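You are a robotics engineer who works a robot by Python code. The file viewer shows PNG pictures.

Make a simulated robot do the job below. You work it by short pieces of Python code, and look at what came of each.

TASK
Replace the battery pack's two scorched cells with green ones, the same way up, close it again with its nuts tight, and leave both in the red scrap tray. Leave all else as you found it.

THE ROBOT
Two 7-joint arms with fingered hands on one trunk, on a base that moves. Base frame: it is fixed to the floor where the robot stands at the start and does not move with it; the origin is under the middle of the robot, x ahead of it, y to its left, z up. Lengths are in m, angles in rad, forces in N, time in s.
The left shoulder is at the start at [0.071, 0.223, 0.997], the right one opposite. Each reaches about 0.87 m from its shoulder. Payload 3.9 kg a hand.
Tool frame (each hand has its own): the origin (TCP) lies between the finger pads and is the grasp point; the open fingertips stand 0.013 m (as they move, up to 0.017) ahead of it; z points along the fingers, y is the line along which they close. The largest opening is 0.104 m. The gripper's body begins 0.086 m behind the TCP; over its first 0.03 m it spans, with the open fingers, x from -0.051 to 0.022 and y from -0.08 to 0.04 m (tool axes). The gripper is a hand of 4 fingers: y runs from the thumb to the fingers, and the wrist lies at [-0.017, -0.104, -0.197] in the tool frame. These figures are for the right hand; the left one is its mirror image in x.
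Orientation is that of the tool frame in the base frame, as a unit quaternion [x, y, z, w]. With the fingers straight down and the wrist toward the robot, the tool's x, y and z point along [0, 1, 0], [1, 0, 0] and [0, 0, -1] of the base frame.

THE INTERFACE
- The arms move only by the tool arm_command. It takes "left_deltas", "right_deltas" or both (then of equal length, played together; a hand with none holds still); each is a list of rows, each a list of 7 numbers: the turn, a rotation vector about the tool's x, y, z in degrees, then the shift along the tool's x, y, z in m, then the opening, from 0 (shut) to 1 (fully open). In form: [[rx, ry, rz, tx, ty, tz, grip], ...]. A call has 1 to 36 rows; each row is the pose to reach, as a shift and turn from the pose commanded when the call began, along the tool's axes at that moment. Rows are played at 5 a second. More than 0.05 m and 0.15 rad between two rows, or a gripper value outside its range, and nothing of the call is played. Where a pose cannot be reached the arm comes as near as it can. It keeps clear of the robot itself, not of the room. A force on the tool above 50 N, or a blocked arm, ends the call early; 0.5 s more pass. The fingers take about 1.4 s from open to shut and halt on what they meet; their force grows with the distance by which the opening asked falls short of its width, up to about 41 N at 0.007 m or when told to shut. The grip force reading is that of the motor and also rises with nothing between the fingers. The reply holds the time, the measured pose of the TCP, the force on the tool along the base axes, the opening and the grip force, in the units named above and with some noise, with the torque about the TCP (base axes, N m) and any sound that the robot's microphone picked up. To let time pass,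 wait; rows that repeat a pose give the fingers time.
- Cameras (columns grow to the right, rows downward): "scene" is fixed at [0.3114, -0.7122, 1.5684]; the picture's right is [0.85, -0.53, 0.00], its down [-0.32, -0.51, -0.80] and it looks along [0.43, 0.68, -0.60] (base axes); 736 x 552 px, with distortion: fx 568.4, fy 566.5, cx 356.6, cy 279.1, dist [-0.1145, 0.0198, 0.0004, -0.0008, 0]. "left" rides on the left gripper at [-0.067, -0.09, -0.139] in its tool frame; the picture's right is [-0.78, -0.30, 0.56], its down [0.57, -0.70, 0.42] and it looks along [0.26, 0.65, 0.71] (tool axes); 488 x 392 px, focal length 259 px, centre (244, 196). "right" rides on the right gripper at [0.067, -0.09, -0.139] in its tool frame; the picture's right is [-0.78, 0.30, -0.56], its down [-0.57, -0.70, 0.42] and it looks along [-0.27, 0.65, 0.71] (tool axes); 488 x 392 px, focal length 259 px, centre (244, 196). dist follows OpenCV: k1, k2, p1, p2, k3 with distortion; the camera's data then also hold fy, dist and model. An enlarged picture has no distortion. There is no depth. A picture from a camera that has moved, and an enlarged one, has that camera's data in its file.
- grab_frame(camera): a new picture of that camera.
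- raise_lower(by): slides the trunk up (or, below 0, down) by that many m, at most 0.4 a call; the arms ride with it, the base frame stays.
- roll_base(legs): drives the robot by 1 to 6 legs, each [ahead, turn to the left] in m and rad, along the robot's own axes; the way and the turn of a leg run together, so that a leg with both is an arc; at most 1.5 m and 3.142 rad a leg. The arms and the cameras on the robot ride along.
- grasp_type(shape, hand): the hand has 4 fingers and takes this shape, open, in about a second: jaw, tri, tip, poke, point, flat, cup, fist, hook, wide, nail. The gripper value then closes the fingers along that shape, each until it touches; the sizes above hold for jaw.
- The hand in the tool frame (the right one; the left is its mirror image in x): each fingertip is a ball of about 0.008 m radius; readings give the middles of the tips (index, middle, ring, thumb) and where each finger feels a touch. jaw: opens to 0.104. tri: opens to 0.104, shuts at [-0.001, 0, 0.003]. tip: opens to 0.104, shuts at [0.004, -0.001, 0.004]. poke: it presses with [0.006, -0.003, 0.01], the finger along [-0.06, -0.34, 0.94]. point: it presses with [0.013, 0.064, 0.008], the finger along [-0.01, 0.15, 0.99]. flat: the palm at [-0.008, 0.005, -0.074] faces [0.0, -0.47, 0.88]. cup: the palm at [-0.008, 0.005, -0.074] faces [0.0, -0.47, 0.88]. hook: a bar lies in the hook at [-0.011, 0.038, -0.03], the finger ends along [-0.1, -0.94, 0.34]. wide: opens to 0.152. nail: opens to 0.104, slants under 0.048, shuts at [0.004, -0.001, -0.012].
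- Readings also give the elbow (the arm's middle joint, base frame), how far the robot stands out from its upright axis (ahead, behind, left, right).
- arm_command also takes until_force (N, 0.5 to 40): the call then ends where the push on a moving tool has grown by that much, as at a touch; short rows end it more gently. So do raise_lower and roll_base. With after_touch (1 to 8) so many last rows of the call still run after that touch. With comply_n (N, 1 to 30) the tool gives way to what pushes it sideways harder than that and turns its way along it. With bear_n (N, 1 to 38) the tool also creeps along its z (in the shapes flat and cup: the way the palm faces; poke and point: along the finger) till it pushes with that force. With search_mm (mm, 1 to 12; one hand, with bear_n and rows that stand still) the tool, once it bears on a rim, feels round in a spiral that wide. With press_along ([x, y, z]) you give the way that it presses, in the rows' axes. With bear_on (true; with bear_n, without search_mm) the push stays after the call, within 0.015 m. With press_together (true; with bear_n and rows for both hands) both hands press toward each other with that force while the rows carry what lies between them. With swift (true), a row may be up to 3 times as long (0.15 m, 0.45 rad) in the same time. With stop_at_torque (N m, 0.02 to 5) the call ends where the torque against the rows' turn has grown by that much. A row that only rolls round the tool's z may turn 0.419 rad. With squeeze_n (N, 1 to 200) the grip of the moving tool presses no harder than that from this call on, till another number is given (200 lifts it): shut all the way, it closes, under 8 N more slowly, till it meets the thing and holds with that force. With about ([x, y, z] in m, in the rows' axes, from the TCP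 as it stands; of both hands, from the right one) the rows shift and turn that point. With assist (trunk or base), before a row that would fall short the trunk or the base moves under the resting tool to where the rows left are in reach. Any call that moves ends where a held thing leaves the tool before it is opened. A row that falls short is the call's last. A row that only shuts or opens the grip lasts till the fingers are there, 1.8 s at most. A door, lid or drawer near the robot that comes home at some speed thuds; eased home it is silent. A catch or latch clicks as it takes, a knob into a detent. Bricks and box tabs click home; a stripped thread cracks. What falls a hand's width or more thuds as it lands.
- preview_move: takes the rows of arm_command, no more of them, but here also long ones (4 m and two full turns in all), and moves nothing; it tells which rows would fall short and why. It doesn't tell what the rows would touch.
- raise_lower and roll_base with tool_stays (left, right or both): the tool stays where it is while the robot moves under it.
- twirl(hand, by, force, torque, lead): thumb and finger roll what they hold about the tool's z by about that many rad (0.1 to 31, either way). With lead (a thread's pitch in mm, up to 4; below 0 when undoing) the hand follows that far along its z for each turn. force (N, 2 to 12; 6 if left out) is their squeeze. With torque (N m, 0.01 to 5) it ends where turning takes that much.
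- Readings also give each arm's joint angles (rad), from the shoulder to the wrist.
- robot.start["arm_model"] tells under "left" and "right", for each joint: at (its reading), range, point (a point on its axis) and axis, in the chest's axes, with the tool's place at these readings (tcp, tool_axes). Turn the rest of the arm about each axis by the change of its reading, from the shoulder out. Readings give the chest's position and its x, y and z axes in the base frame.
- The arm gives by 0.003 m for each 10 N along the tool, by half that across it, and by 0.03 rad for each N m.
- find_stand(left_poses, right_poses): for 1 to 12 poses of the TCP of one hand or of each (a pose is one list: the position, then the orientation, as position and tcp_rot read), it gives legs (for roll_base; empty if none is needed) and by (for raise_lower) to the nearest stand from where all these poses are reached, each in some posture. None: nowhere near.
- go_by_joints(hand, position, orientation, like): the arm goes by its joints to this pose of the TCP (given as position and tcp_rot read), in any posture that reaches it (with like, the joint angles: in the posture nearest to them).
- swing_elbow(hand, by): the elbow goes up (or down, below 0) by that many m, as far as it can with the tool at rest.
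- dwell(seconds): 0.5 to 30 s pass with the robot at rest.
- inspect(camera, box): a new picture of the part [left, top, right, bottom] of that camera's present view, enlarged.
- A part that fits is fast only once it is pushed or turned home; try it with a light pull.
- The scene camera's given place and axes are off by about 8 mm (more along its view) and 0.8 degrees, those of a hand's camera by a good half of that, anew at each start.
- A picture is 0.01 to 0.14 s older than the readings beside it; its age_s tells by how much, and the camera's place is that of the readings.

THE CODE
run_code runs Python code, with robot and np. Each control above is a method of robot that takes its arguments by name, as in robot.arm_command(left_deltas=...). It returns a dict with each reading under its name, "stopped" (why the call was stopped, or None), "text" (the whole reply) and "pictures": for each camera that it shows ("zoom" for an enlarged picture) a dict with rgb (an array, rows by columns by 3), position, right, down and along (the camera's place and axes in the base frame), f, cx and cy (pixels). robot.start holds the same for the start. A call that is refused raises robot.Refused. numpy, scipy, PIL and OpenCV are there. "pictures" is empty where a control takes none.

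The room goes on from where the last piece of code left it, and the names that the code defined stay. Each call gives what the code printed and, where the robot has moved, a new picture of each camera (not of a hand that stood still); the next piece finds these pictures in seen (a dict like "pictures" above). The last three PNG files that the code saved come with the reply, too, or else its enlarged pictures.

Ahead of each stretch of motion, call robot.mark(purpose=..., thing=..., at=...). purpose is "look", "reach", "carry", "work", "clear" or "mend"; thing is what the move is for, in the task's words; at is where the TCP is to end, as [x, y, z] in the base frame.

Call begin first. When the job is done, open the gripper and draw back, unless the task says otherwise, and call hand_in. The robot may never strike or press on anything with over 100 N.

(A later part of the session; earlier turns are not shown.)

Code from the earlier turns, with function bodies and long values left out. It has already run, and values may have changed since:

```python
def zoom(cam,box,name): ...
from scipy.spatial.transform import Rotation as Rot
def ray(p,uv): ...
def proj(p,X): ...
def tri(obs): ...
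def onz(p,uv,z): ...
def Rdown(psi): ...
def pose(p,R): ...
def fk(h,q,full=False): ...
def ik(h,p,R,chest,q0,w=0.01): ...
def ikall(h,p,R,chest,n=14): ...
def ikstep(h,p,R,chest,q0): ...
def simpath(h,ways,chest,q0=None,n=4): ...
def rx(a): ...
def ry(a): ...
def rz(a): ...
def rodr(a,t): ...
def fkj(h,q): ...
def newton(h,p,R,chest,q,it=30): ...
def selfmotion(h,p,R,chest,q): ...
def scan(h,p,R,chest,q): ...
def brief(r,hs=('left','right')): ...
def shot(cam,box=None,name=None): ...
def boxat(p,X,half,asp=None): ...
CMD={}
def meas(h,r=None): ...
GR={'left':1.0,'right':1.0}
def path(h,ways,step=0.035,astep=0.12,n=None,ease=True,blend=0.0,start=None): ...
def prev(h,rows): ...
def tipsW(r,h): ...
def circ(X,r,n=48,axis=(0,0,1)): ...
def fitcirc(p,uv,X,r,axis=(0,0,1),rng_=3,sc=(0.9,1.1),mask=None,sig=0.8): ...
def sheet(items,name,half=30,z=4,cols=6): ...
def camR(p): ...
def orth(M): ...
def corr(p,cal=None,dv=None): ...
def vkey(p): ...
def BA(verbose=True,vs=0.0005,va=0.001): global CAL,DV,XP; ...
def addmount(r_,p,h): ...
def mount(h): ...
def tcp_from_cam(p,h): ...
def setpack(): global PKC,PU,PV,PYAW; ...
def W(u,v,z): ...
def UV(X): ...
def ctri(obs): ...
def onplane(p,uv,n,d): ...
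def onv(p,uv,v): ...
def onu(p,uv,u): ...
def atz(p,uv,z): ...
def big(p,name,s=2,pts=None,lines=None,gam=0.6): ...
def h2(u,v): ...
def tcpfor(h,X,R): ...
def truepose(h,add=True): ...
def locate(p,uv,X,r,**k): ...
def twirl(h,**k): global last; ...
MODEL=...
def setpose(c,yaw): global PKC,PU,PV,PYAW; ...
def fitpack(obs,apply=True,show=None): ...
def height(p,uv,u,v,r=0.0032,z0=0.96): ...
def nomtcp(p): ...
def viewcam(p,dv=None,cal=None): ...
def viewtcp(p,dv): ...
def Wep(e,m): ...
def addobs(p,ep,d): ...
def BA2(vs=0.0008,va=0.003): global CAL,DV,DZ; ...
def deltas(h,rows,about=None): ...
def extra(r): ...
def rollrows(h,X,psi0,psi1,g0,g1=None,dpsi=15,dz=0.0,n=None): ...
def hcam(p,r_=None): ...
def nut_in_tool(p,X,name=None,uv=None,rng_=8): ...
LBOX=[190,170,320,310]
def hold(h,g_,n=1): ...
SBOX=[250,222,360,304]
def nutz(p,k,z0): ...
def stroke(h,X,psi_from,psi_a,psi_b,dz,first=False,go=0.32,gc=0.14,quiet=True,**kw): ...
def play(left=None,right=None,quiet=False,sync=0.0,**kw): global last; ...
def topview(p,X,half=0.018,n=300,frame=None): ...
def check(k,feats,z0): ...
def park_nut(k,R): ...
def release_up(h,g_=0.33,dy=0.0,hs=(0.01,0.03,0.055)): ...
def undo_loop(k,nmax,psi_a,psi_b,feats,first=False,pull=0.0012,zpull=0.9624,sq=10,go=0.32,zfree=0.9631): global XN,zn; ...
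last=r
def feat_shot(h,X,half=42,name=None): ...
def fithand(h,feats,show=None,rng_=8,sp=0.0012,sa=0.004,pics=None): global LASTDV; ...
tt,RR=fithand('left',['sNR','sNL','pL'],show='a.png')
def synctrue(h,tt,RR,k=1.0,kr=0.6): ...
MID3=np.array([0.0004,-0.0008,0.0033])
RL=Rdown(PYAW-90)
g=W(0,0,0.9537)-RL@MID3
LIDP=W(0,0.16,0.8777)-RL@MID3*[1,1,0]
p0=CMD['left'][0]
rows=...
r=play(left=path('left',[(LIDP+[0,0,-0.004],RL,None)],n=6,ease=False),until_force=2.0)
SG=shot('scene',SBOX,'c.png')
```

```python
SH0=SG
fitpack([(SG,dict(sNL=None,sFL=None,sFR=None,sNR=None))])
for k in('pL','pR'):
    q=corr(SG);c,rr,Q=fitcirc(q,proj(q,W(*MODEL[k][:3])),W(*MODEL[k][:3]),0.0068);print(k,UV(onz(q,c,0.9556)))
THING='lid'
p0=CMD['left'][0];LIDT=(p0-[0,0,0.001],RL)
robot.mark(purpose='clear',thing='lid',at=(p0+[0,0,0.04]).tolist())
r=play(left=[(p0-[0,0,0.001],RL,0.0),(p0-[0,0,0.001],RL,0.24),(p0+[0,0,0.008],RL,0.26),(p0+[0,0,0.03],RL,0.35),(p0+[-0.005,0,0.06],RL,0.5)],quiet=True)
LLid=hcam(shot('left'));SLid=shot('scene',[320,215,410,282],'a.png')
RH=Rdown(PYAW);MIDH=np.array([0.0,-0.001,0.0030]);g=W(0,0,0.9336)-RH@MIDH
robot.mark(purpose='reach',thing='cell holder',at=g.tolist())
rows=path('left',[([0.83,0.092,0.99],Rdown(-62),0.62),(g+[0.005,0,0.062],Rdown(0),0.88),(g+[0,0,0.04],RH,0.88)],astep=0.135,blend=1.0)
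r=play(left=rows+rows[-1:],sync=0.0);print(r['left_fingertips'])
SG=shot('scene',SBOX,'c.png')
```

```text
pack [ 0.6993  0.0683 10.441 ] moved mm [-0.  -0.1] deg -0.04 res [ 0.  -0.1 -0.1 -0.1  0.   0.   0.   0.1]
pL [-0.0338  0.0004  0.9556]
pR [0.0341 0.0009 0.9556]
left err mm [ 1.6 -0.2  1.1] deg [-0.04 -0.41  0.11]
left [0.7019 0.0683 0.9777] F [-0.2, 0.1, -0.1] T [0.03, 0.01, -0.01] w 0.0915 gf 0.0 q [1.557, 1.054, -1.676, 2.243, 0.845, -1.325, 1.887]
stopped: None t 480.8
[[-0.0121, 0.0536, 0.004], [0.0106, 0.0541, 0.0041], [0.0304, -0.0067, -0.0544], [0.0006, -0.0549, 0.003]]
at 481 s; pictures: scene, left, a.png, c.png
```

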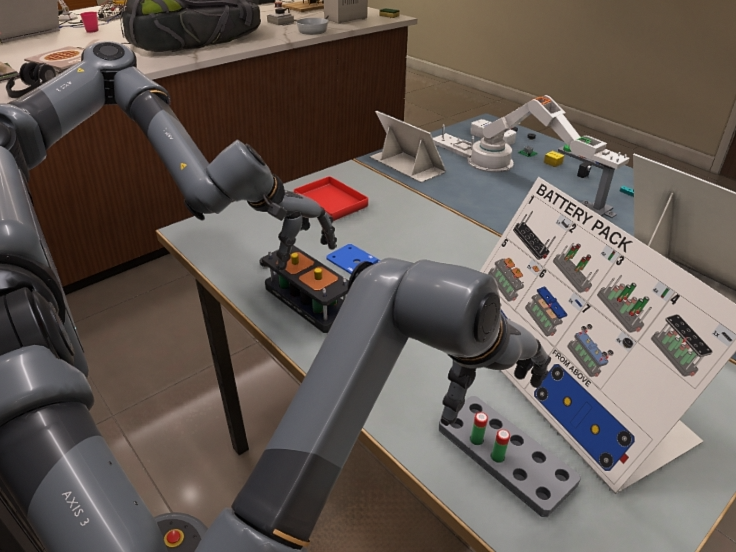

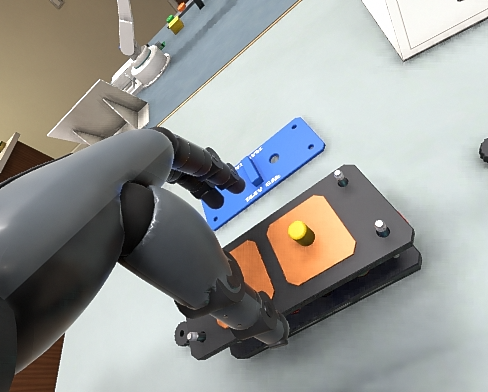

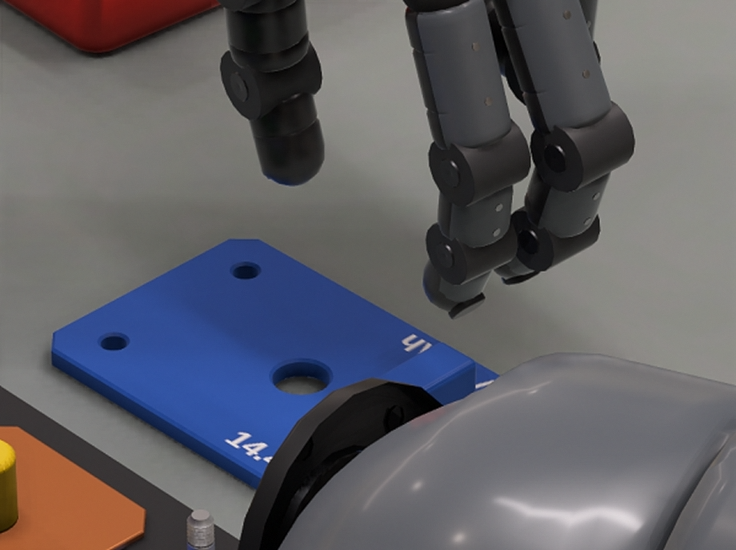

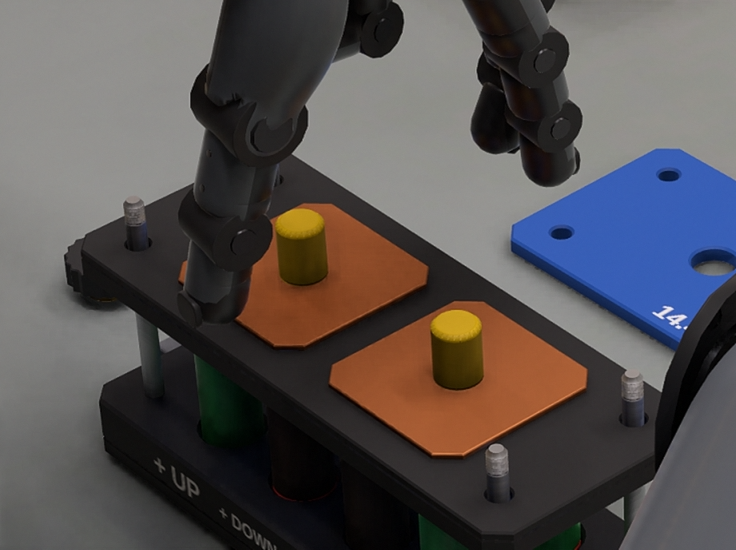

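```python
tt,RR=fithand('left',['sNR','sFR','sNL'],show='a.png');synctrue('left',tt,RR)
MIDH=np.array([0.0,-0.0008,0.0035]);g=W(0,0,0.9337)-RH@MIDH
r=play(left=path('left',[(g+[0,0,0.012],RH,0.82),(g,RH,0.80)],step=0.014),quiet=False)
tt,RR=fithand('left',['sNR','sFR']);print(r['left_fingertips'])
SG=shot('scene',SBOX,'c.png')
```

```text
true tcp [0.7004 0.0677 0.9783] - cmd mm [ 0.2 -0.9  1.7] deg [ 0.04 -0.18  0.11] - reading [-1.5 -0.6  0.6] res mm [ 0.01 -0.05  0.04  0.05 -0.04  0.01]
left err mm [-1.2  1.  -1.7] deg [0.15 0.18 0.02]
left [0.6989 0.0695 0.9355] F [-2.6, -0.3, -0.7] T [-0.01, 0.02, 0.03] w 0.0823 gf 0.0 q [1.499, 1.009, -1.737, 2.203, 0.754, -1.292, 1.927]
stopped: None t 482.0
>> left_touch: [[-0.0109, 0.0376, 0.0049], [0.0106, 0.0375, 0.0034], -, [0.0004, -0.0378, 0.0013]]
true tcp [0.6996 0.0686 0.9345] - cmd mm [-0.4  0.2 -2.7] deg [ 0.2   0.29 -0.13] - reading [ 0.7 -0.9 -1. ] res mm [-0.07  0.02  0.08 -0.04]
[[-0.0108, 0.0437, 0.0049], [0.0112, 0.0444, 0.0039], [0.0299, -0.0072, -0.0561], [0.0006, -0.0446, 0.0042]]
at 482 s; pictures: scene, left, a.png, c.png
```

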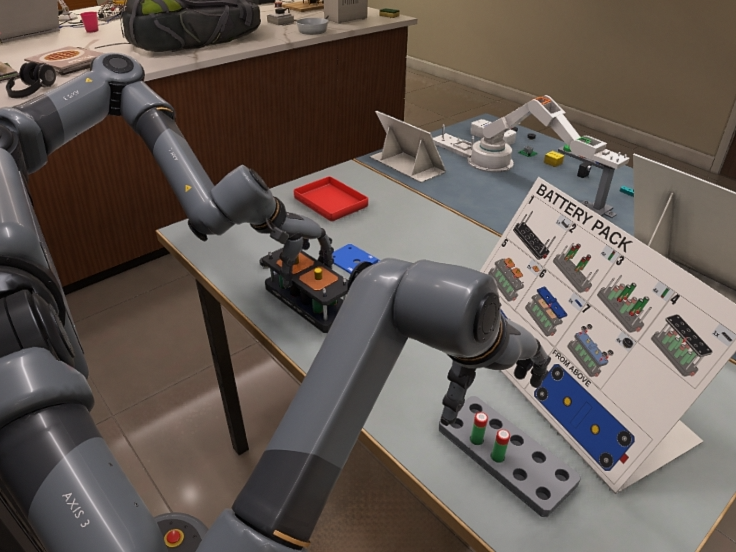

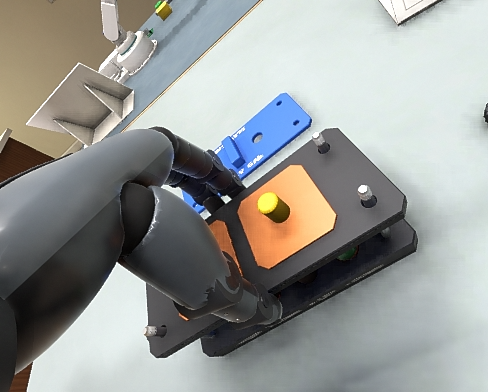

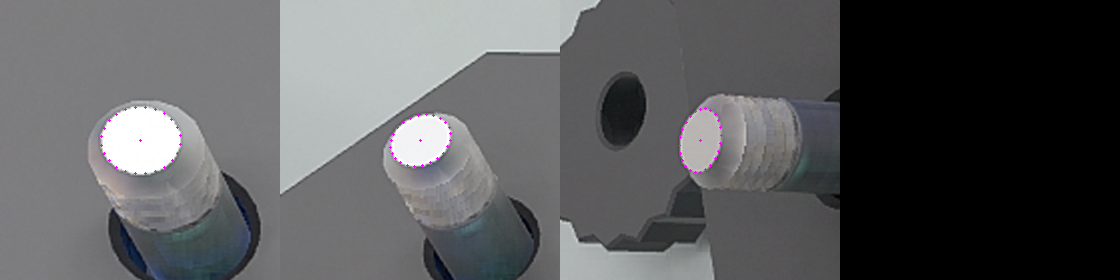

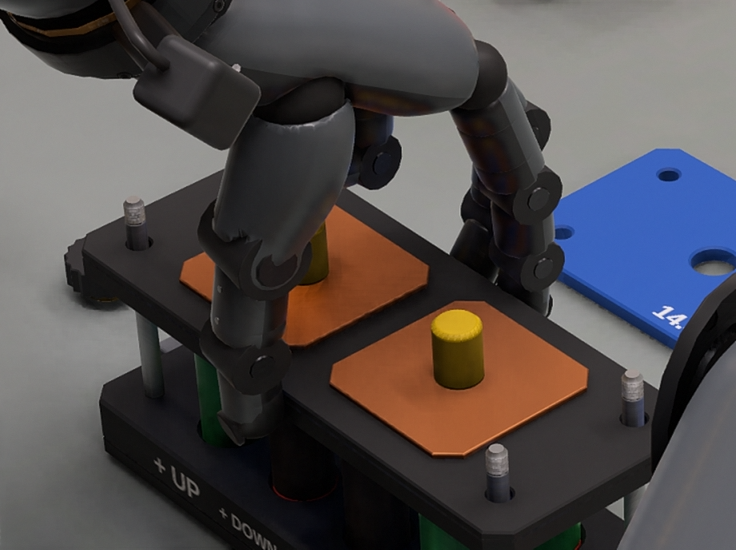

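```python
synctrue('left',tt,RR,k=0.7,kr=0.3)
g=W(0,0,0.9358)-RH@MIDH;print(g,CMD['left'][0])
r=play(left=[(CMD['left'][0],RH,0.85),(g,RH,0.85)])
tt,RR=fithand('left',['sNR','sFR','sNL']);print(r['left_fingertips'])
SG=shot('scene',SBOX,'c.png')
```

```text
[0.7001 0.0685 0.9393] [0.6998 0.0686 0.9353]
left err mm [ 0.3 -0.1 -0.8] deg [0.23 0.1  0.02]
left [0.7004 0.0684 0.9385] F [0.0, 0.7, -0.1] T [0.02, -0.04, 0.0] w 0.0924 gf 0.1 q [1.504, 1.012, -1.731, 2.204, 0.763, -1.295, 1.922]
stopped: None t 482.8
true tcp [0.7007 0.0683 0.9392] - cmd mm [ 0.6 -0.2 -0.1] deg [0.33 0.25 0.04] - reading [ 0.3 -0.1  0.7] res mm [ 0.   -0.05  0.03  0.03 -0.03  0.  ]
[[-0.0124, 0.0517, 0.0038], [0.0112, 0.0513, 0.004], [0.0301, -0.0077, -0.0538], [0.0003, -0.0527, 0.003]]
at 483 s; pictures: scene, left, c.png
```

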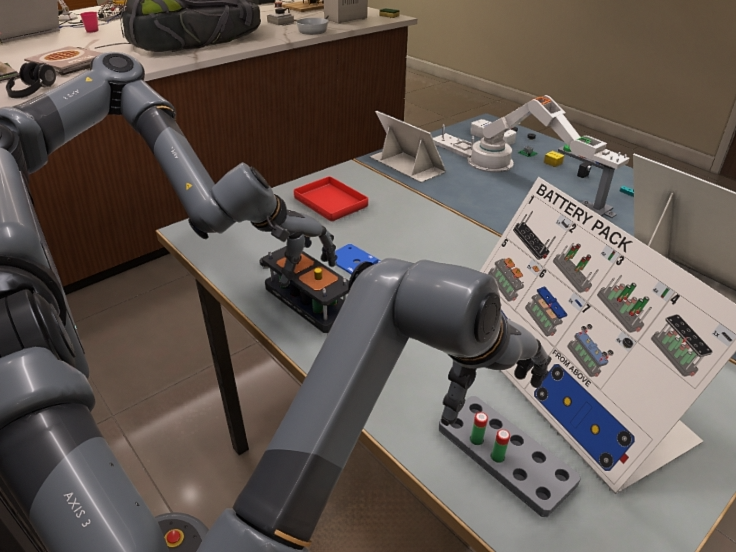

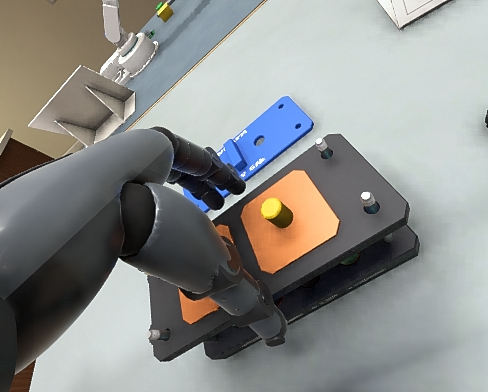

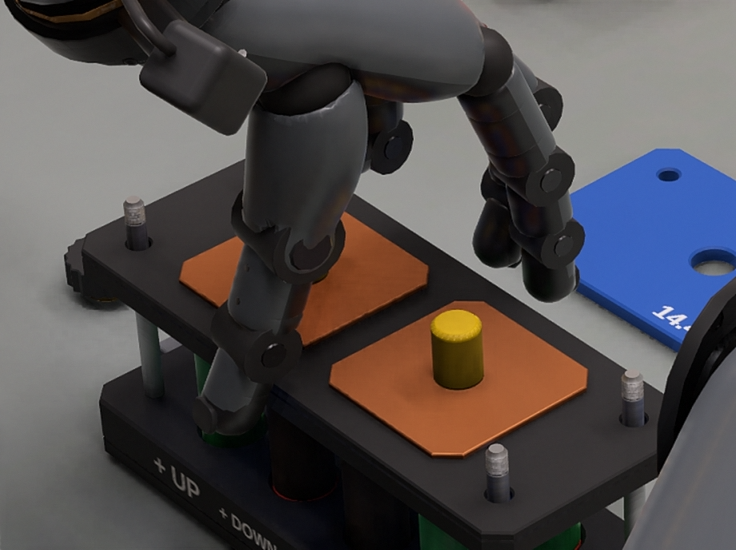

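```python
g=g-[0,0,0.0007]
r=play(left=[(g,RH,0.85),(g,RH,0.6)],squeeze_n=20);print(r['left_fingertips'])
tt,RR=fithand('left',['sNR','sFR','sNL'])
SG=shot('scene',SBOX,'a.png');fitpack([(SG,dict(sNL=None,sFR=None,sNR=None))])
HOLG=dict(cmd=CMD['left'],true=(tt,RR),pack=(PKC.copy(),PYAW),pic=hcam(shot('left')))
HP=np.array([0.665,0.372,0.8735])
robot.mark(purpose='carry',thing='cell holder',at=HP.tolist())
r=play(left=path('left',[(g+[0,0,0.012],RH,None)],n=4),until_force=6)
SG=shot('scene',SBOX,'c.png')
```

```text
left err mm [ 0.   0.6 -2.6] deg [0.23 0.1  0.02]
left [0.7001 0.0691 0.936 ] F [0.1, -0.5, 0.7] T [-0.01, -0.02, 0.03] w 0.0714 gf 19.6 q [1.503, 1.011, -1.731, 2.204, 0.759, -1.295, 1.925]
stopped: None t 484.3
>> left_touch: [[-0.0111, 0.0372, 0.004], [0.0104, 0.0375, 0.0045], -, [-0.0006, -0.0393, 0.0027]]
[[-0.0112, 0.0415, 0.0032], [0.0114, 0.0415, 0.0043], [0.0297, -0.0071, -0.0585], [0.0004, -0.0449, 0.0031]]
true tcp [0.6996 0.0678 0.9378] - cmd mm [-0.5 -0.7 -0.8] deg [0.35 0.28 0.06] - reading [-0.5 -1.3  1.8] res mm [ 0.01 -0.04  0.03  0.03 -0.04  0.  ]
pack [ 0.6992  0.0683 10.4837] moved mm [-0.1 -0. ] deg 0.04 res [-0.1 -0.1  0.   0.   0.   0.1]
left err mm [-0.7 -0.1 -1.6] deg [0.23 0.1  0.02]
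left [0.6994 0.0684 0.949 ] F [0.1, -1.1, -3.1] T [-0.04, 0.04, 0.05] w 0.0715 gf 20.2 q [1.517, 1.026, -1.712, 2.218, 0.787, -1.306, 1.909]
stopped: None t 485.6
>> left_touch: [[-0.0113, 0.0365, 0.0041], [0.0104, 0.0371, 0.0035], -, [0.0002, -0.039, 0.0024]]
at 486 s; pictures: scene, left, a.png, c.png
```

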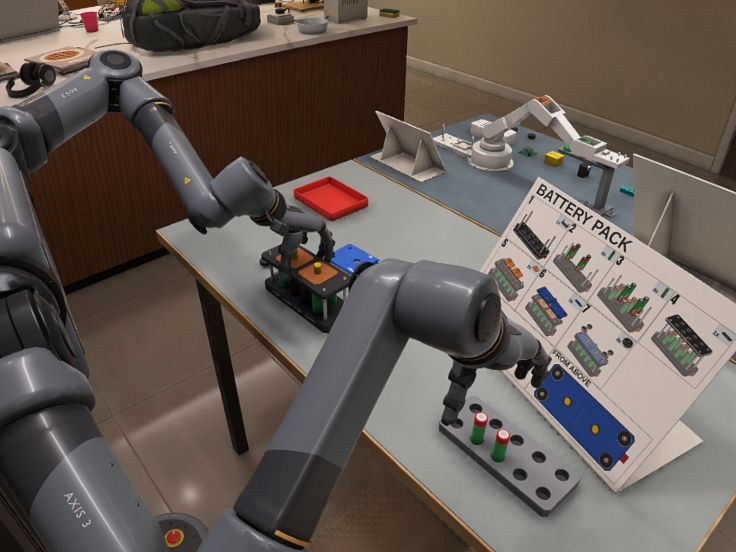

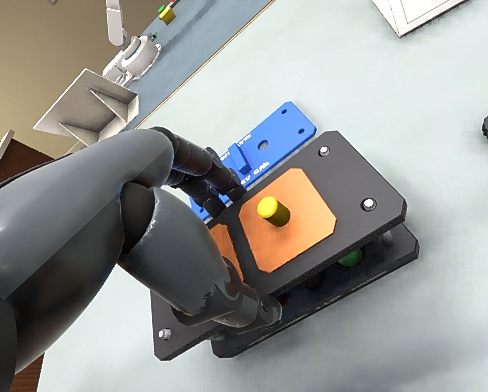

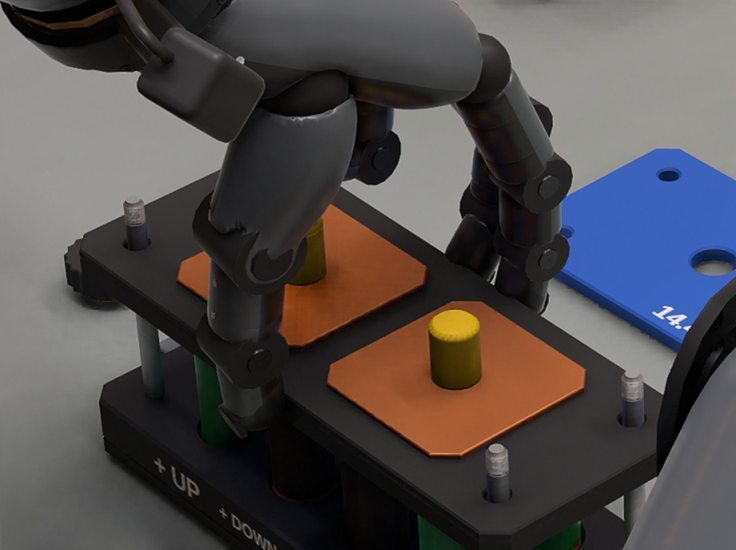

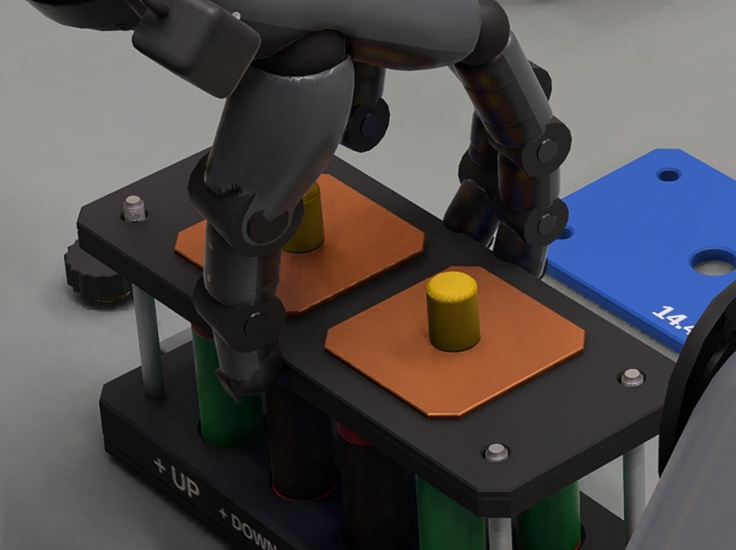

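```python
p0=CMD['left'][0]
r=play(left=path('left',[(g+[0,0,0.036],RH,None)],n=5),until_force=4,quiet=True)
print(r['stopped'],r['left_position'])
SG=shot('scene',[245,205,365,300],'a.png');HOLG['air']=(hcam(shot('left')),SG)
if not r['stopped']:
    p0=CMD['left'][0]
    rows=path('left',[(p0+[0,0.012,0.012],RH,None),([0.675,0.30,0.985],RH,None),(HP+[0,0,0.06],RH,None),(HP+[0,0,0.007],RH,None)],step=0.02,blend=1.5)
    r=play(left=rows,sync=0.3)
    r=play(left=path('left',[(HP+[0,0,-0.004],RH,None)],n=7,ease=False),until_force=3.5)
    SP=shot('scene',[175,185,295,275],'b.png');SG=shot('scene',SBOX,'c.png')
```

```text
>> left_touch: [[-0.0107, 0.0369, 0.0046], [0.0111, 0.0373, 0.0042], -, [0.0003, -0.0392, 0.0026]]
None [0.7009, 0.0694, 0.9742]
left err mm [ 2.1 -0.2 -1.2] deg [0.23 0.1  0.02]
left [0.6671 0.3718 0.8793] F [-0.5, 0.4, -2.3] T [-0.02, -0.01, 0.03] w 0.0715 gf 19.8 q [1.283, 1.796, -1.96, 2.217, 0.443, -0.621, 1.588]
stopped: None t 492.1
>> left_touch: [[-0.0109, 0.0365, 0.0045], [0.0115, 0.037, 0.0041], -, [-0.0001, -0.0396, 0.0027]]
left err mm [ 1.  -0.2  2.4] deg [0.23 0.1  0.02]
left [0.666  0.3718 0.8719] F [0.4, 0.3, -1.8] T [0.01, 0.0, 0.0] w 0.0715 gf 20.2 q [1.264, 1.78, -1.958, 2.203, 0.41, -0.613, 1.618]
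stopped: stopped in row 7 (left hand): the force on the tool changed by as much as was asked; the commanded pose now lies on the row's line, as far along as the tool got t 494.2
>> left_touch: [[-0.0099, 0.0374, 0.0038], [0.0117, 0.0367, 0.0035], -, [-0.0007, -0.0394, 0.0031]]
>> stopped in row 7 (left hand): the force on the tool changed by as much as was asked; the commanded pose now lies on the row's line, as far along as the tool got
at 494 s; pictures: scene, left, a.png, b.png, c.png
```

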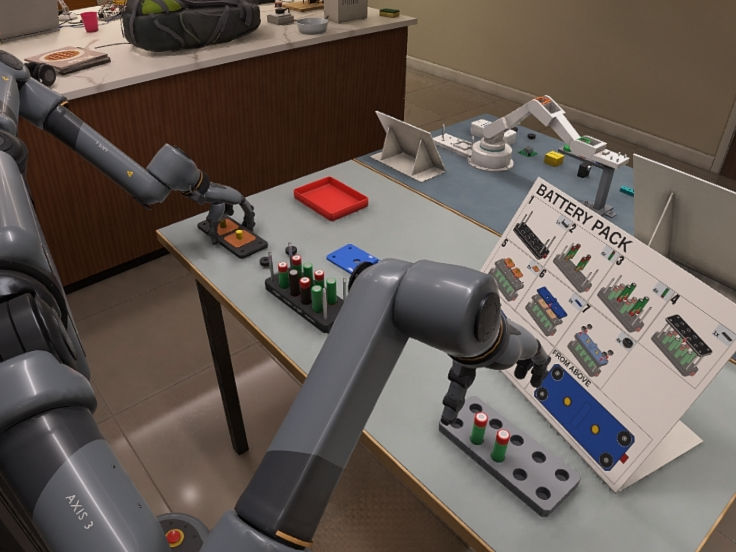

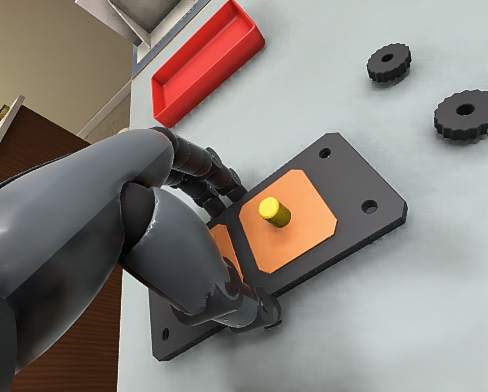

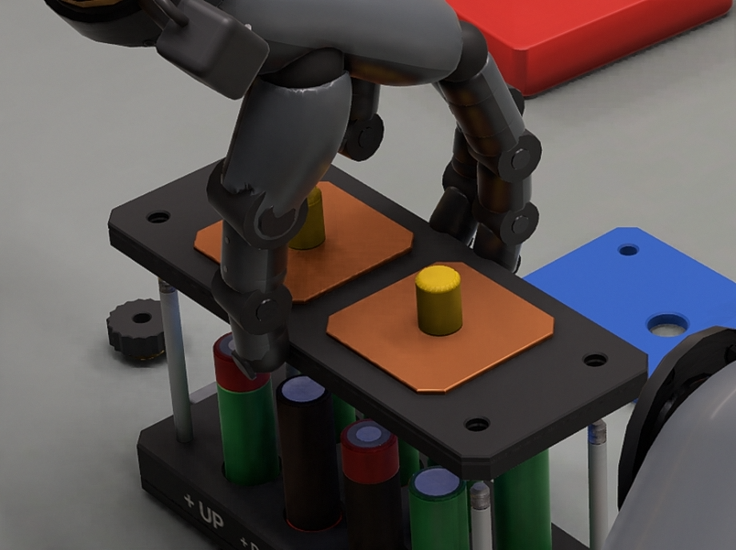

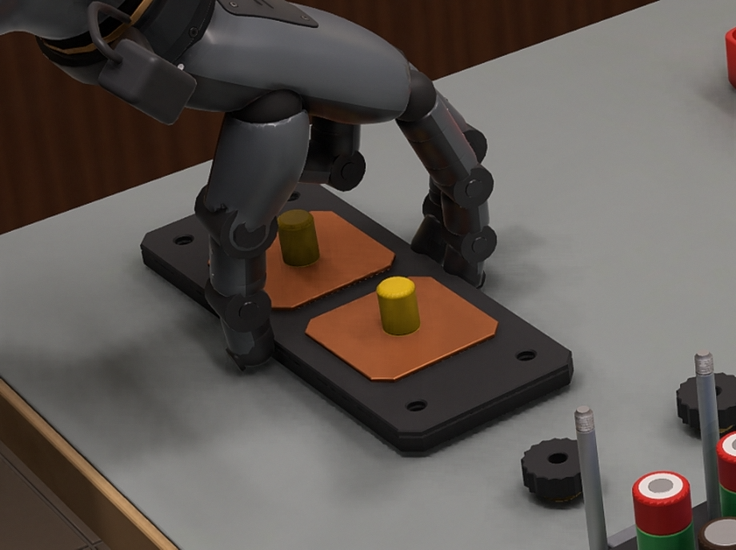

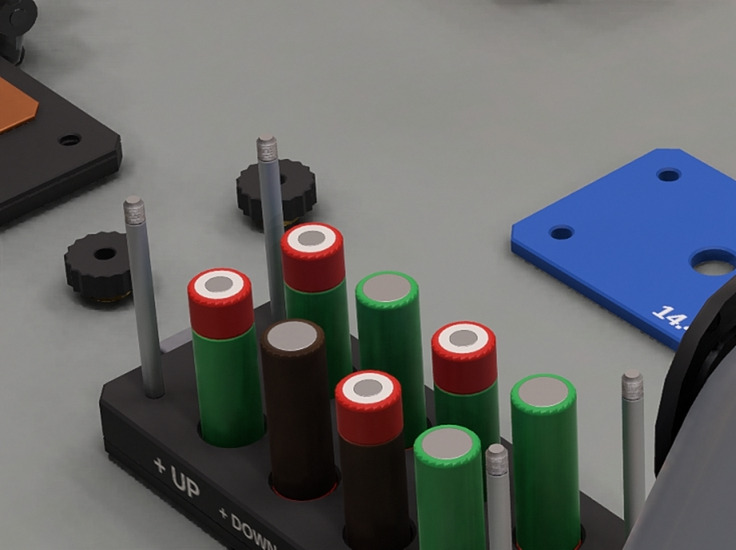

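```python
THING='cell holder'
p0=CMD['left'][0];HOLT=(p0.copy(),RH,meas('left'))
robot.mark(purpose='clear',thing='cell holder',at=(p0+[0,0,0.06]).tolist())
r=play(left=[(p0,RH,0.76),(p0,RH,0.87),(p0+[0,0,0.012],RH,0.88),(p0+[0,0,0.035],RH,0.9),(p0+[0,-0.004,0.065],RH,0.95),(p0+[0,-0.012,0.09],RH,1.0)],quiet=True)
LHol=hcam(shot('left'));SHol=shot('scene',[185,195,285,270],'a.png')
SG=shot('scene',SBOX);fitpack([(SG,dict(sNL=None,sFL=None,sFR=None,sNR=None))])
CUV={f'{r_}{i+1}':(-0.051+0.034*i,v) for r_,v in(('n',-0.0177),('f',0.0177)) for i in range(4)}
px=dict(n1=(218,284),n2=(292,335),n3=(367,387),n4=(447,442),f1=(311,238),f2=(386,288),f3=(463,338),f4=(543,391))
items=[];C={}
for k,uv in px.items():
    q=corr(SG);c,rr,Q=fitcirc(q,uv,W(*CUV[k],0.934),0.007,rng_=2,sc=(0.97,1.03));items.append((SG,c,Q));C[k]=c
for z in (0.933,0.934,0.935):
    A=np.array([UV(onz(corr(SG),C[k],z))[:2] for k in C]);print(z,A.mean(0)*1000)
print((A*1000).round(1))
ST=shot('scene',[280,160,380,235],'b.png');LT=shot('left',boxat(LHol,[0.93,0.39,0.87],70),'c.png')
```

```text
pack [ 0.698   0.0678 11.2845] moved mm [-1.2 -0.6] deg 0.80 res [ 0.1 -0.2 -0.2 -0.3 -0.2  0.1  0.3  0.5]
0.933 [-1.6163  2.1765]
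0.934 [-0.524   1.3311]
0.935 [0.5683 0.4856]
[[-50.3 -15.6]
 [-16.4 -16.3]
 [ 17.1 -16.7]
 [ 50.2 -17.1]
 [-50.   18. ]
 [-15.7  17.6]
 [ 17.8  17.3]
 [ 51.9  16.7]]
at 497 s; pictures: scene, left, a.png, b.png, c.png
```

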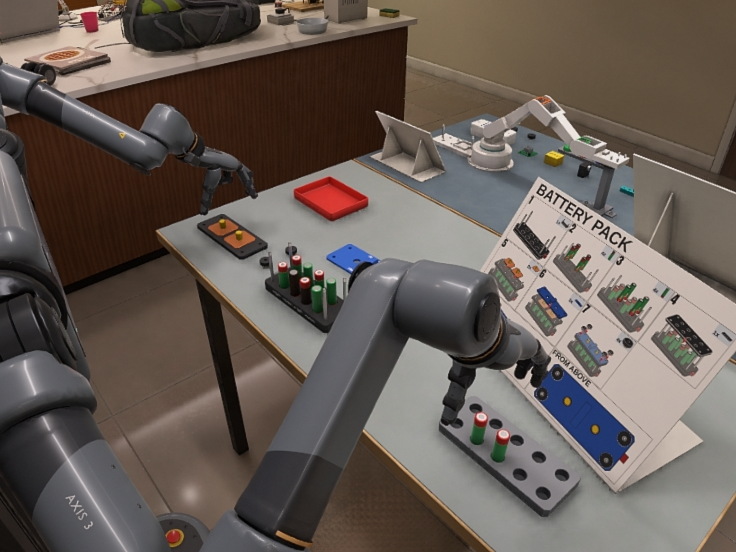

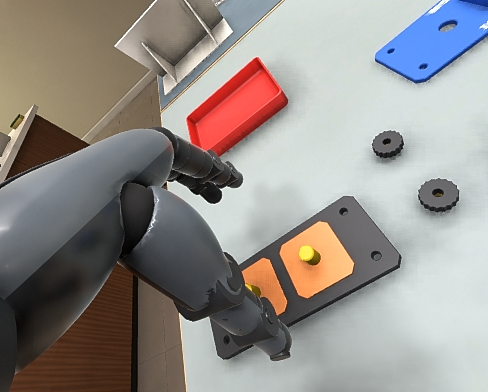

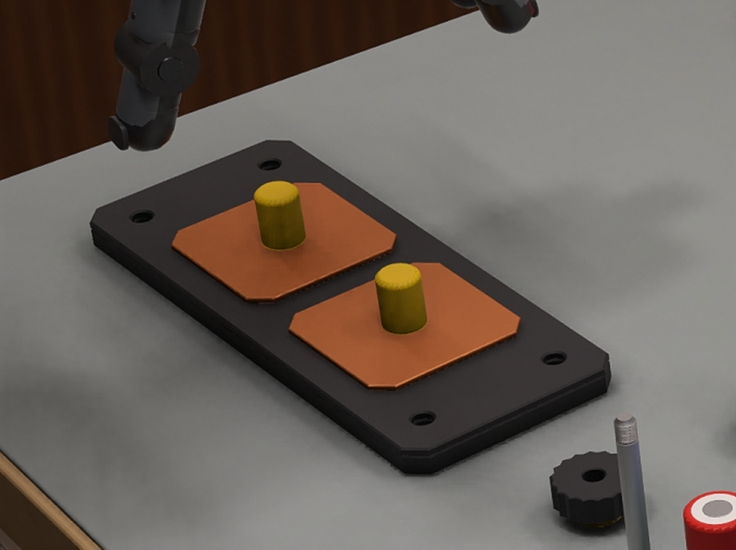

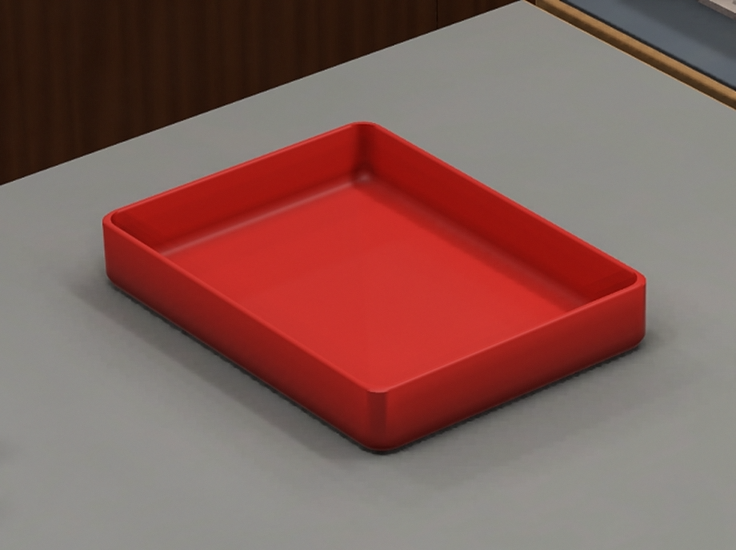

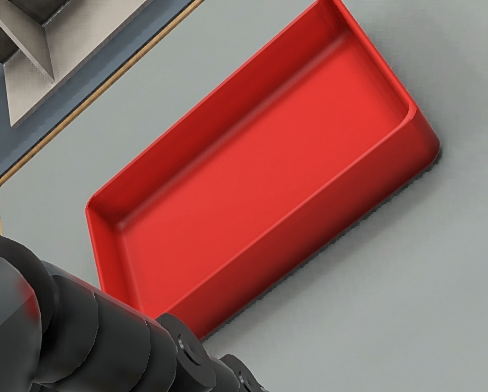

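```python
setpose([0.6992,0.0683],10.47)
items=[]
for k in('sNL','sFL','sFR','sNR'):
    q=corr(SG);X=W(*MODEL[k][:3]);items.append((SG,proj(q,X),proj(q,circ(X,0.0022))))
sheet(items,'a.png',half=20,z=6,cols=4)
for z in (0.934,0.935,0.936):
    A=np.array([UV(onz(corr(SG),C[k],z))[:2] for k in C]);print(z,A.mean(0)*1000)
ZC=0.9345
print((np.array([UV(onz(corr(SG),C[k],ZC))[:2] for k in C])*1000).round(1))
print('tray near right top',tri([(corr(ST),(377,392)),(hcam(LT),(415,110))]),'far left',tri([(corr(ST),(363,123)),(hcam(LT),(87,208))]),'bottom',tri([(corr(ST),(380,452)),(hcam(LT),(440,152))]))
TC=np.array([onz(corr(ST),uv,0.884) for uv in[(105,216),(377,392),(646,278),(363,122)]]);print(TC,TC.mean(0),np.linalg.norm(TC[1]-TC[0]),np.linalg.norm(TC[2]-TC[1]),np.degrees(np.arctan2(*(TC[2]-TC[1]+TC[3]-TC[0])[[1,0]])))
print('floor',tri([(corr(ST),(361,180)),(hcam(LT),(122,229))]))
```

```text
0.934 [-0.2272  0.0364]
0.935 [ 0.877  -0.7935]
0.936 [ 1.9812 -1.6234]
[[-50.4 -17.2]
 [-16.4 -17.4]
 [ 17.1 -17.4]
 [ 50.2 -17.3]
 [-50.5  16.4]
 [-16.2  16.5]
 [ 17.3  16.7]
 [ 51.4  16.6]]
tray near right top (array([0.892 , 0.3049, 0.8848]), [4.4287458349903955e-05, 4.4287458349830466e-05]) far left (array([0.9878, 0.4767, 0.8817]), [0.0008168052960944504, 0.0008168052960939663]) bottom (array([0.8927, 0.3056, 0.8614]), [0.0002058390491636329, 0.00020583904916352612])
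[[0.8749 0.4613 0.884 ]
 [0.8926 0.306  0.884 ]
 [1.0082 0.3225 0.884 ]
 [0.9869 0.475  0.884 ]] [0.9406 0.3912 0.884 ] 0.15629279587953504 0.1167863959480991 7.521499013254767
floor (array([0.9819, 0.4693, 0.8637]), [0.0008083941855817581, 0.0008083941855817334])
at 497 s; pictures: a.png
```

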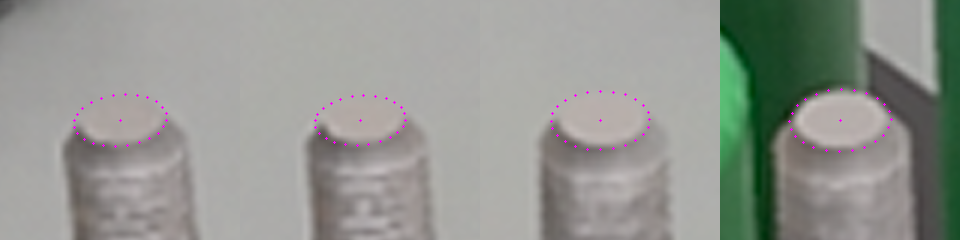

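```python
ZC=0.9341
CUV={f'{r_}{i+1}':(-0.051+0.034*i,v) for r_,v in(('n',-0.017),('f',0.017)) for i in range(4)}
for k in CUV: MODEL['c'+k]=(*(UV(onz(corr(SG),C[k],ZC))[:2]),ZC,0.007)
for j4 in (0.035,0.4,0.6,0.8,1.0):
    P=fkj('left',np.array([1,0.5,-1,j4,0,0,0.]))[2];print(j4,np.linalg.norm(P[5]-P[1]),np.linalg.norm(P[5]-P[0]))
TV=np.array([np.cos(np.radians(7.5)),np.sin(np.radians(7.5)),0]);TU=np.array([TV[1],-TV[0],0]);TCEN=np.array([0.9406,0.391,0]);ZF=0.8637
def WT(u,v,z): return TCEN+u*TU+v*TV+[0,0,z]
for u,v,z,R in [(0.055,0.012,0.877,Rdown(20)),(0.055,0.0,0.877,Rdown(20)),(-0.02,-0.014,0.877,Rdown(20)),(-0.05,-0.012,0.877,Rdown(20)),(0.0,0.012,0.93,Rdown(20))]:
    t=robot.preview_move(left_deltas=deltas('left',[(WT(u,v,z),R,0.3)]))['text'];print(u,v,t.split('\n')[0])
    scan('left',WT(u,v,z),R,np.array(last['chest position']),[1.2,0.9,-1.4,0.9,0.7,-0.5,1.0])
print(last['chest position'])
```

```text
0.035 0.6338999351265786 0.671976766884409
0.4 0.6323233182348541 0.6601785187300927
0.6 0.6226653682123722 0.644563140859718
0.8 0.6068936397482245 0.6226640722664347
1.0 0.5851743970920527 0.594717359938773
0.055 0.012 every row is in reach
   j6 -1 elbow z 1.08..1.22 best 0.82 [ 1.34  0.76 -1.72  0.85  1.28 -0.69  1.02] [0.52 0.34 1.18]
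   j6 1 elbow z 1.08..1.22 best 0.82 [ 1.34  0.76 -1.72  0.85 -1.86  0.69 -2.12] [0.52 0.34 1.18]
0.055 0.0 every row is in reach
   j6 -1 elbow z 1.06..1.24 best 0.94 [ 1.29  0.83 -1.62  0.97  1.15 -0.74  1.09] [0.51 0.36 1.17]
   j6 1 elbow z 1.06..1.24 best 0.89 [ 1.31  0.84 -1.66  0.98 -1.97  0.72 -2.05] [0.51 0.36 1.18]
-0.02 -0.014 every row is in reach
   j6 -1 elbow z 1.05..1.25 best 1.00 [ 1.22  0.99 -1.56  1.04  1.17 -0.69  0.97] [0.48 0.4  1.17]
   j6 1 elbow z 1.05..1.25 best 0.86 [ 1.28  0.99 -1.68  1.04 -1.91  0.65 -2.14] [0.49 0.39 1.19]
-0.05 -0.012 every row is in reach
   j6 -1 elbow z 1.06..1.24 best 0.94 [ 1.23  0.99 -1.6   0.98  1.27 -0.64  0.88] [0.48 0.4  1.18]
   j6 1 elbow z 1.06..1.24 best 0.77 [ 1.32  0.99 -1.78  0.98 -1.77  0.58 -2.23] [0.49 0.39 1.19]
0.0 0.012 every row is in reach
   j6 -1 elbow z 1.09..1.26 best 0.88 [ 1.37  0.91 -1.64  0.92  1.34 -0.75  0.87] [0.5  0.37 1.2 ]
   j6 1 elbow z 1.09..1.26 best 0.75 [ 1.44  0.9  -1.8   0.92 -1.69  0.69 -2.25] [0.51 0.36 1.21]
[0.1653, 0.0002, 1.1937]
at 497 s; pictures: scene
```

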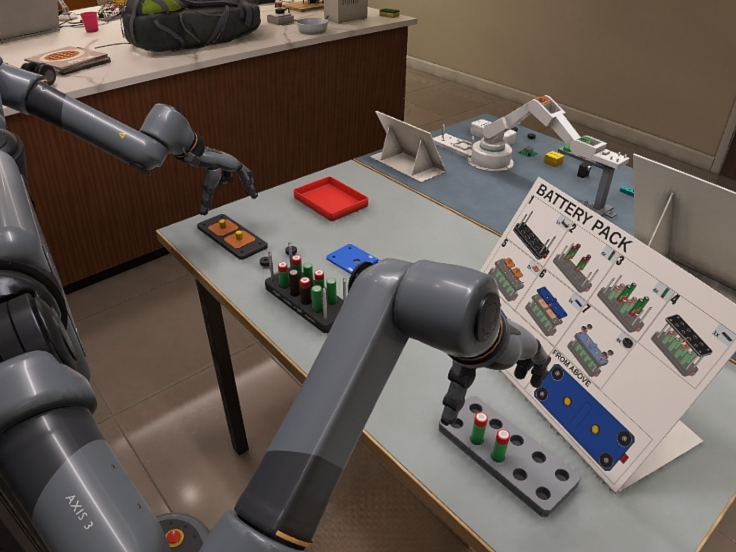

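```python
RC_=Rdown(PYAW-45+14);MIDC=np.array([-0.0038,-0.0006,0.0035])
def cellX(k,z): return W(*MODEL['c'+k][:2],z)
g=cellX('n2',0.925)-RC_@MIDC
robot.mark(purpose='reach',thing='scorched cell',at=g.tolist())
r=robot.grasp_type(shape='tip',hand='left');last=r;GR['left']=1.0
rows=path('left',[([0.672,0.28,0.995],Rdown(0),0.6),(g+[0,0.012,0.062],RC_,0.27),(g+[0,0,0.03],RC_,0.27)],step=0.03,blend=1.0)
r=play(left=rows+rows[-1:]);print(r['left_fingertips'])
full=shot('left',name='b.png')
tt,RR=fithand('left',['cn2','cn3','cn4','cf4'],show='a.png')
```

```text
left err mm [ 1.4  1.  -0.8] deg [ 0.32 -0.06  0.01]
left [0.6826 0.0861 0.9577] F [-0.3, -0.5, 0.5] T [0.01, 0.01, 0.03] w 0.0254 gf 0.1 q [1.503, 1.279, -1.735, 2.325, 0.754, -0.888, 1.367]
stopped: None t 501.0
[[-0.0091, 0.0208, 0.004], [0.0112, -0.0039, -0.0451], [0.0302, -0.0069, -0.0541], [-0.0001, -0.0232, 0.0025]]
true tcp [0.6831 0.0858 0.9573] - cmd mm [ 1.9  0.6 -1.2] deg [ 0.27 -0.11 -0.17] - reading [ 0.5 -0.3 -0.4] res mm [ 0.03  0.07  0.1  -0.08 -0.43  0.36  0.14 -0.36]
at 501 s; pictures: scene, left, b.png, a.png
```

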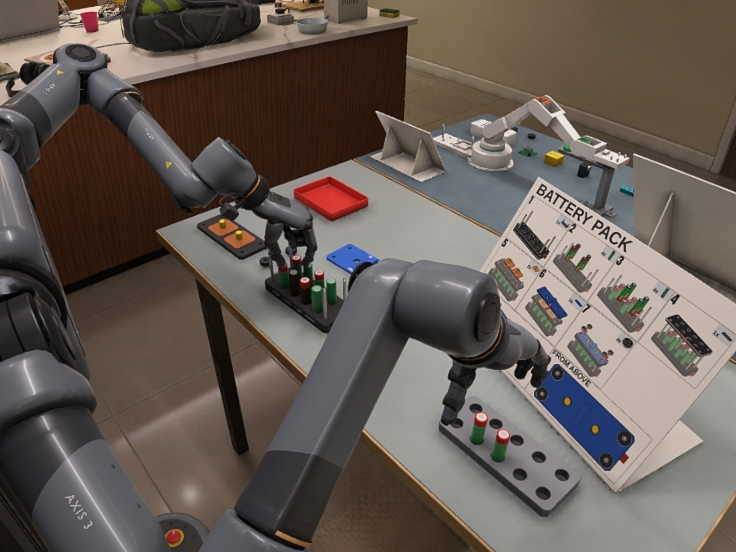

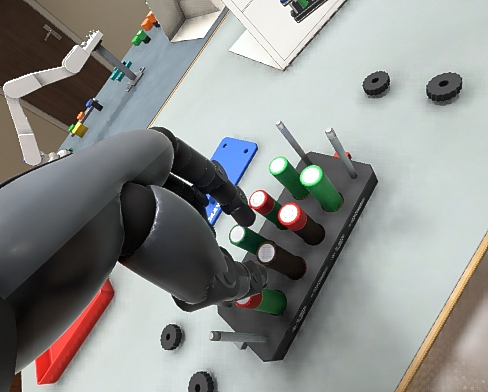

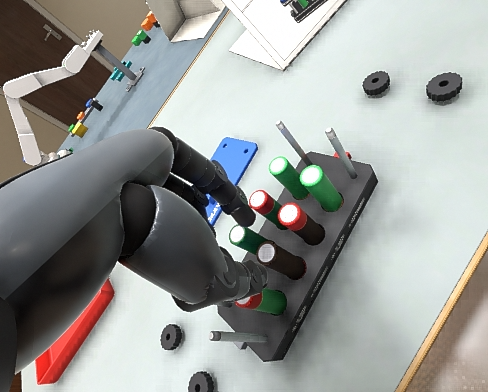

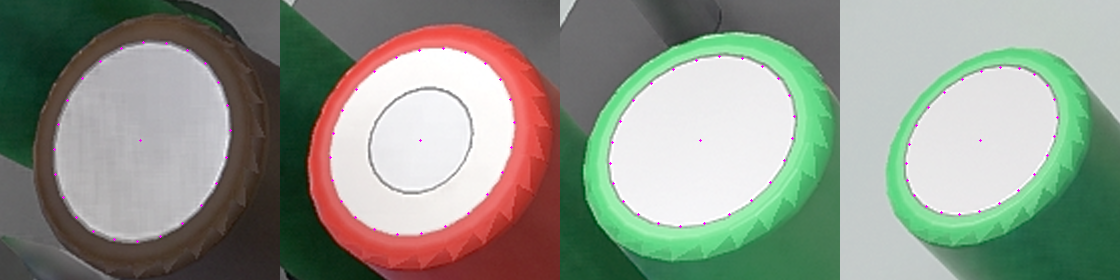

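```python
synctrue('left',tt,RR,k=0.75,kr=0.5)
r=play(left=path('left',[(g+[0,0,0.016],RC_,0.27),(g,RC_,0.27)],n=5))
def cell_in_tool(h,X,r_=0.007,name=None,rng_=10):
    p=shot(h,LBOX if h=='left' else [168,170,298,310]);q=hcam(p);t,R=q['tcp']
    c,rr,Q=fitcirc(q,proj(q,X),X,r_,rng_=rng_,sc=(0.97,1.03));P=onz(q,c,X[2])
    print('cell top px',c.round(1),'r %.2f'%(rr*1000),'off mm',((P-X)*1000).round(1),'in tool',(R.T@(P-t)*1000).round(1))
    if name:sheet([(p,c,Q)],name,half=130,z=3,cols=1)
    return P
P=cell_in_tool('left',cellX('n2',ZC),name='a.png')
r=play(left=hold('left',0.0),squeeze_n=10);print(r['left_fingertips'])
P=cell_in_tool('left',cellX('n2',ZC),name='b.png')
SG=shot('scene',SBOX,'c.png')
```

```text
left err mm [-1.8 -0.5  0.3] deg [-0.13  0.19 -0.09]
left [0.6794 0.0846 0.9288] F [0.2, -0.6, 0.5] T [-0.01, 0.04, 0.0] w 0.0265 gf 0.0 q [1.438, 1.239, -1.765, 2.29, 0.649, -0.864, 1.419]
stopped: None t 502.4
cell top px [202.6 200.9] r 6.90 off mm [-1.3  0.6  0. ] in tool [-2.4 -1.1 -6.1]
left err mm [-1.7 -0.4  0.5] deg [-0.13  0.19 -0.09]
left [0.6795 0.0847 0.929 ] F [0.0, 0.7, 0.5] T [0.02, 0.0, 0.03] w 0.0119 gf 10.0 q [1.438, 1.239, -1.765, 2.29, 0.649, -0.864, 1.419]
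stopped: None t 503.9
>> left_mean force: [0.08, 0.11, -0.1]
>> left_touch: [[-0.0053, 0.0077, 0.0035], -, -, [0.0007, -0.0091, 0.0028]]
>> right_mean force: [-0.03, -0.09, 0.25]
[[-0.0085, 0.0118, 0.0047], [0.0106, -0.0032, -0.0508], [0.0302, -0.0068, -0.0598], [0.0012, -0.0146, 0.0024]]
cell top px [197.2 201.5] r 6.82 off mm [0.2 1.8 0. ] in tool [-1.  -0.3 -5.9]
at 504 s; pictures: scene, left, a.png, b.png, c.png
```

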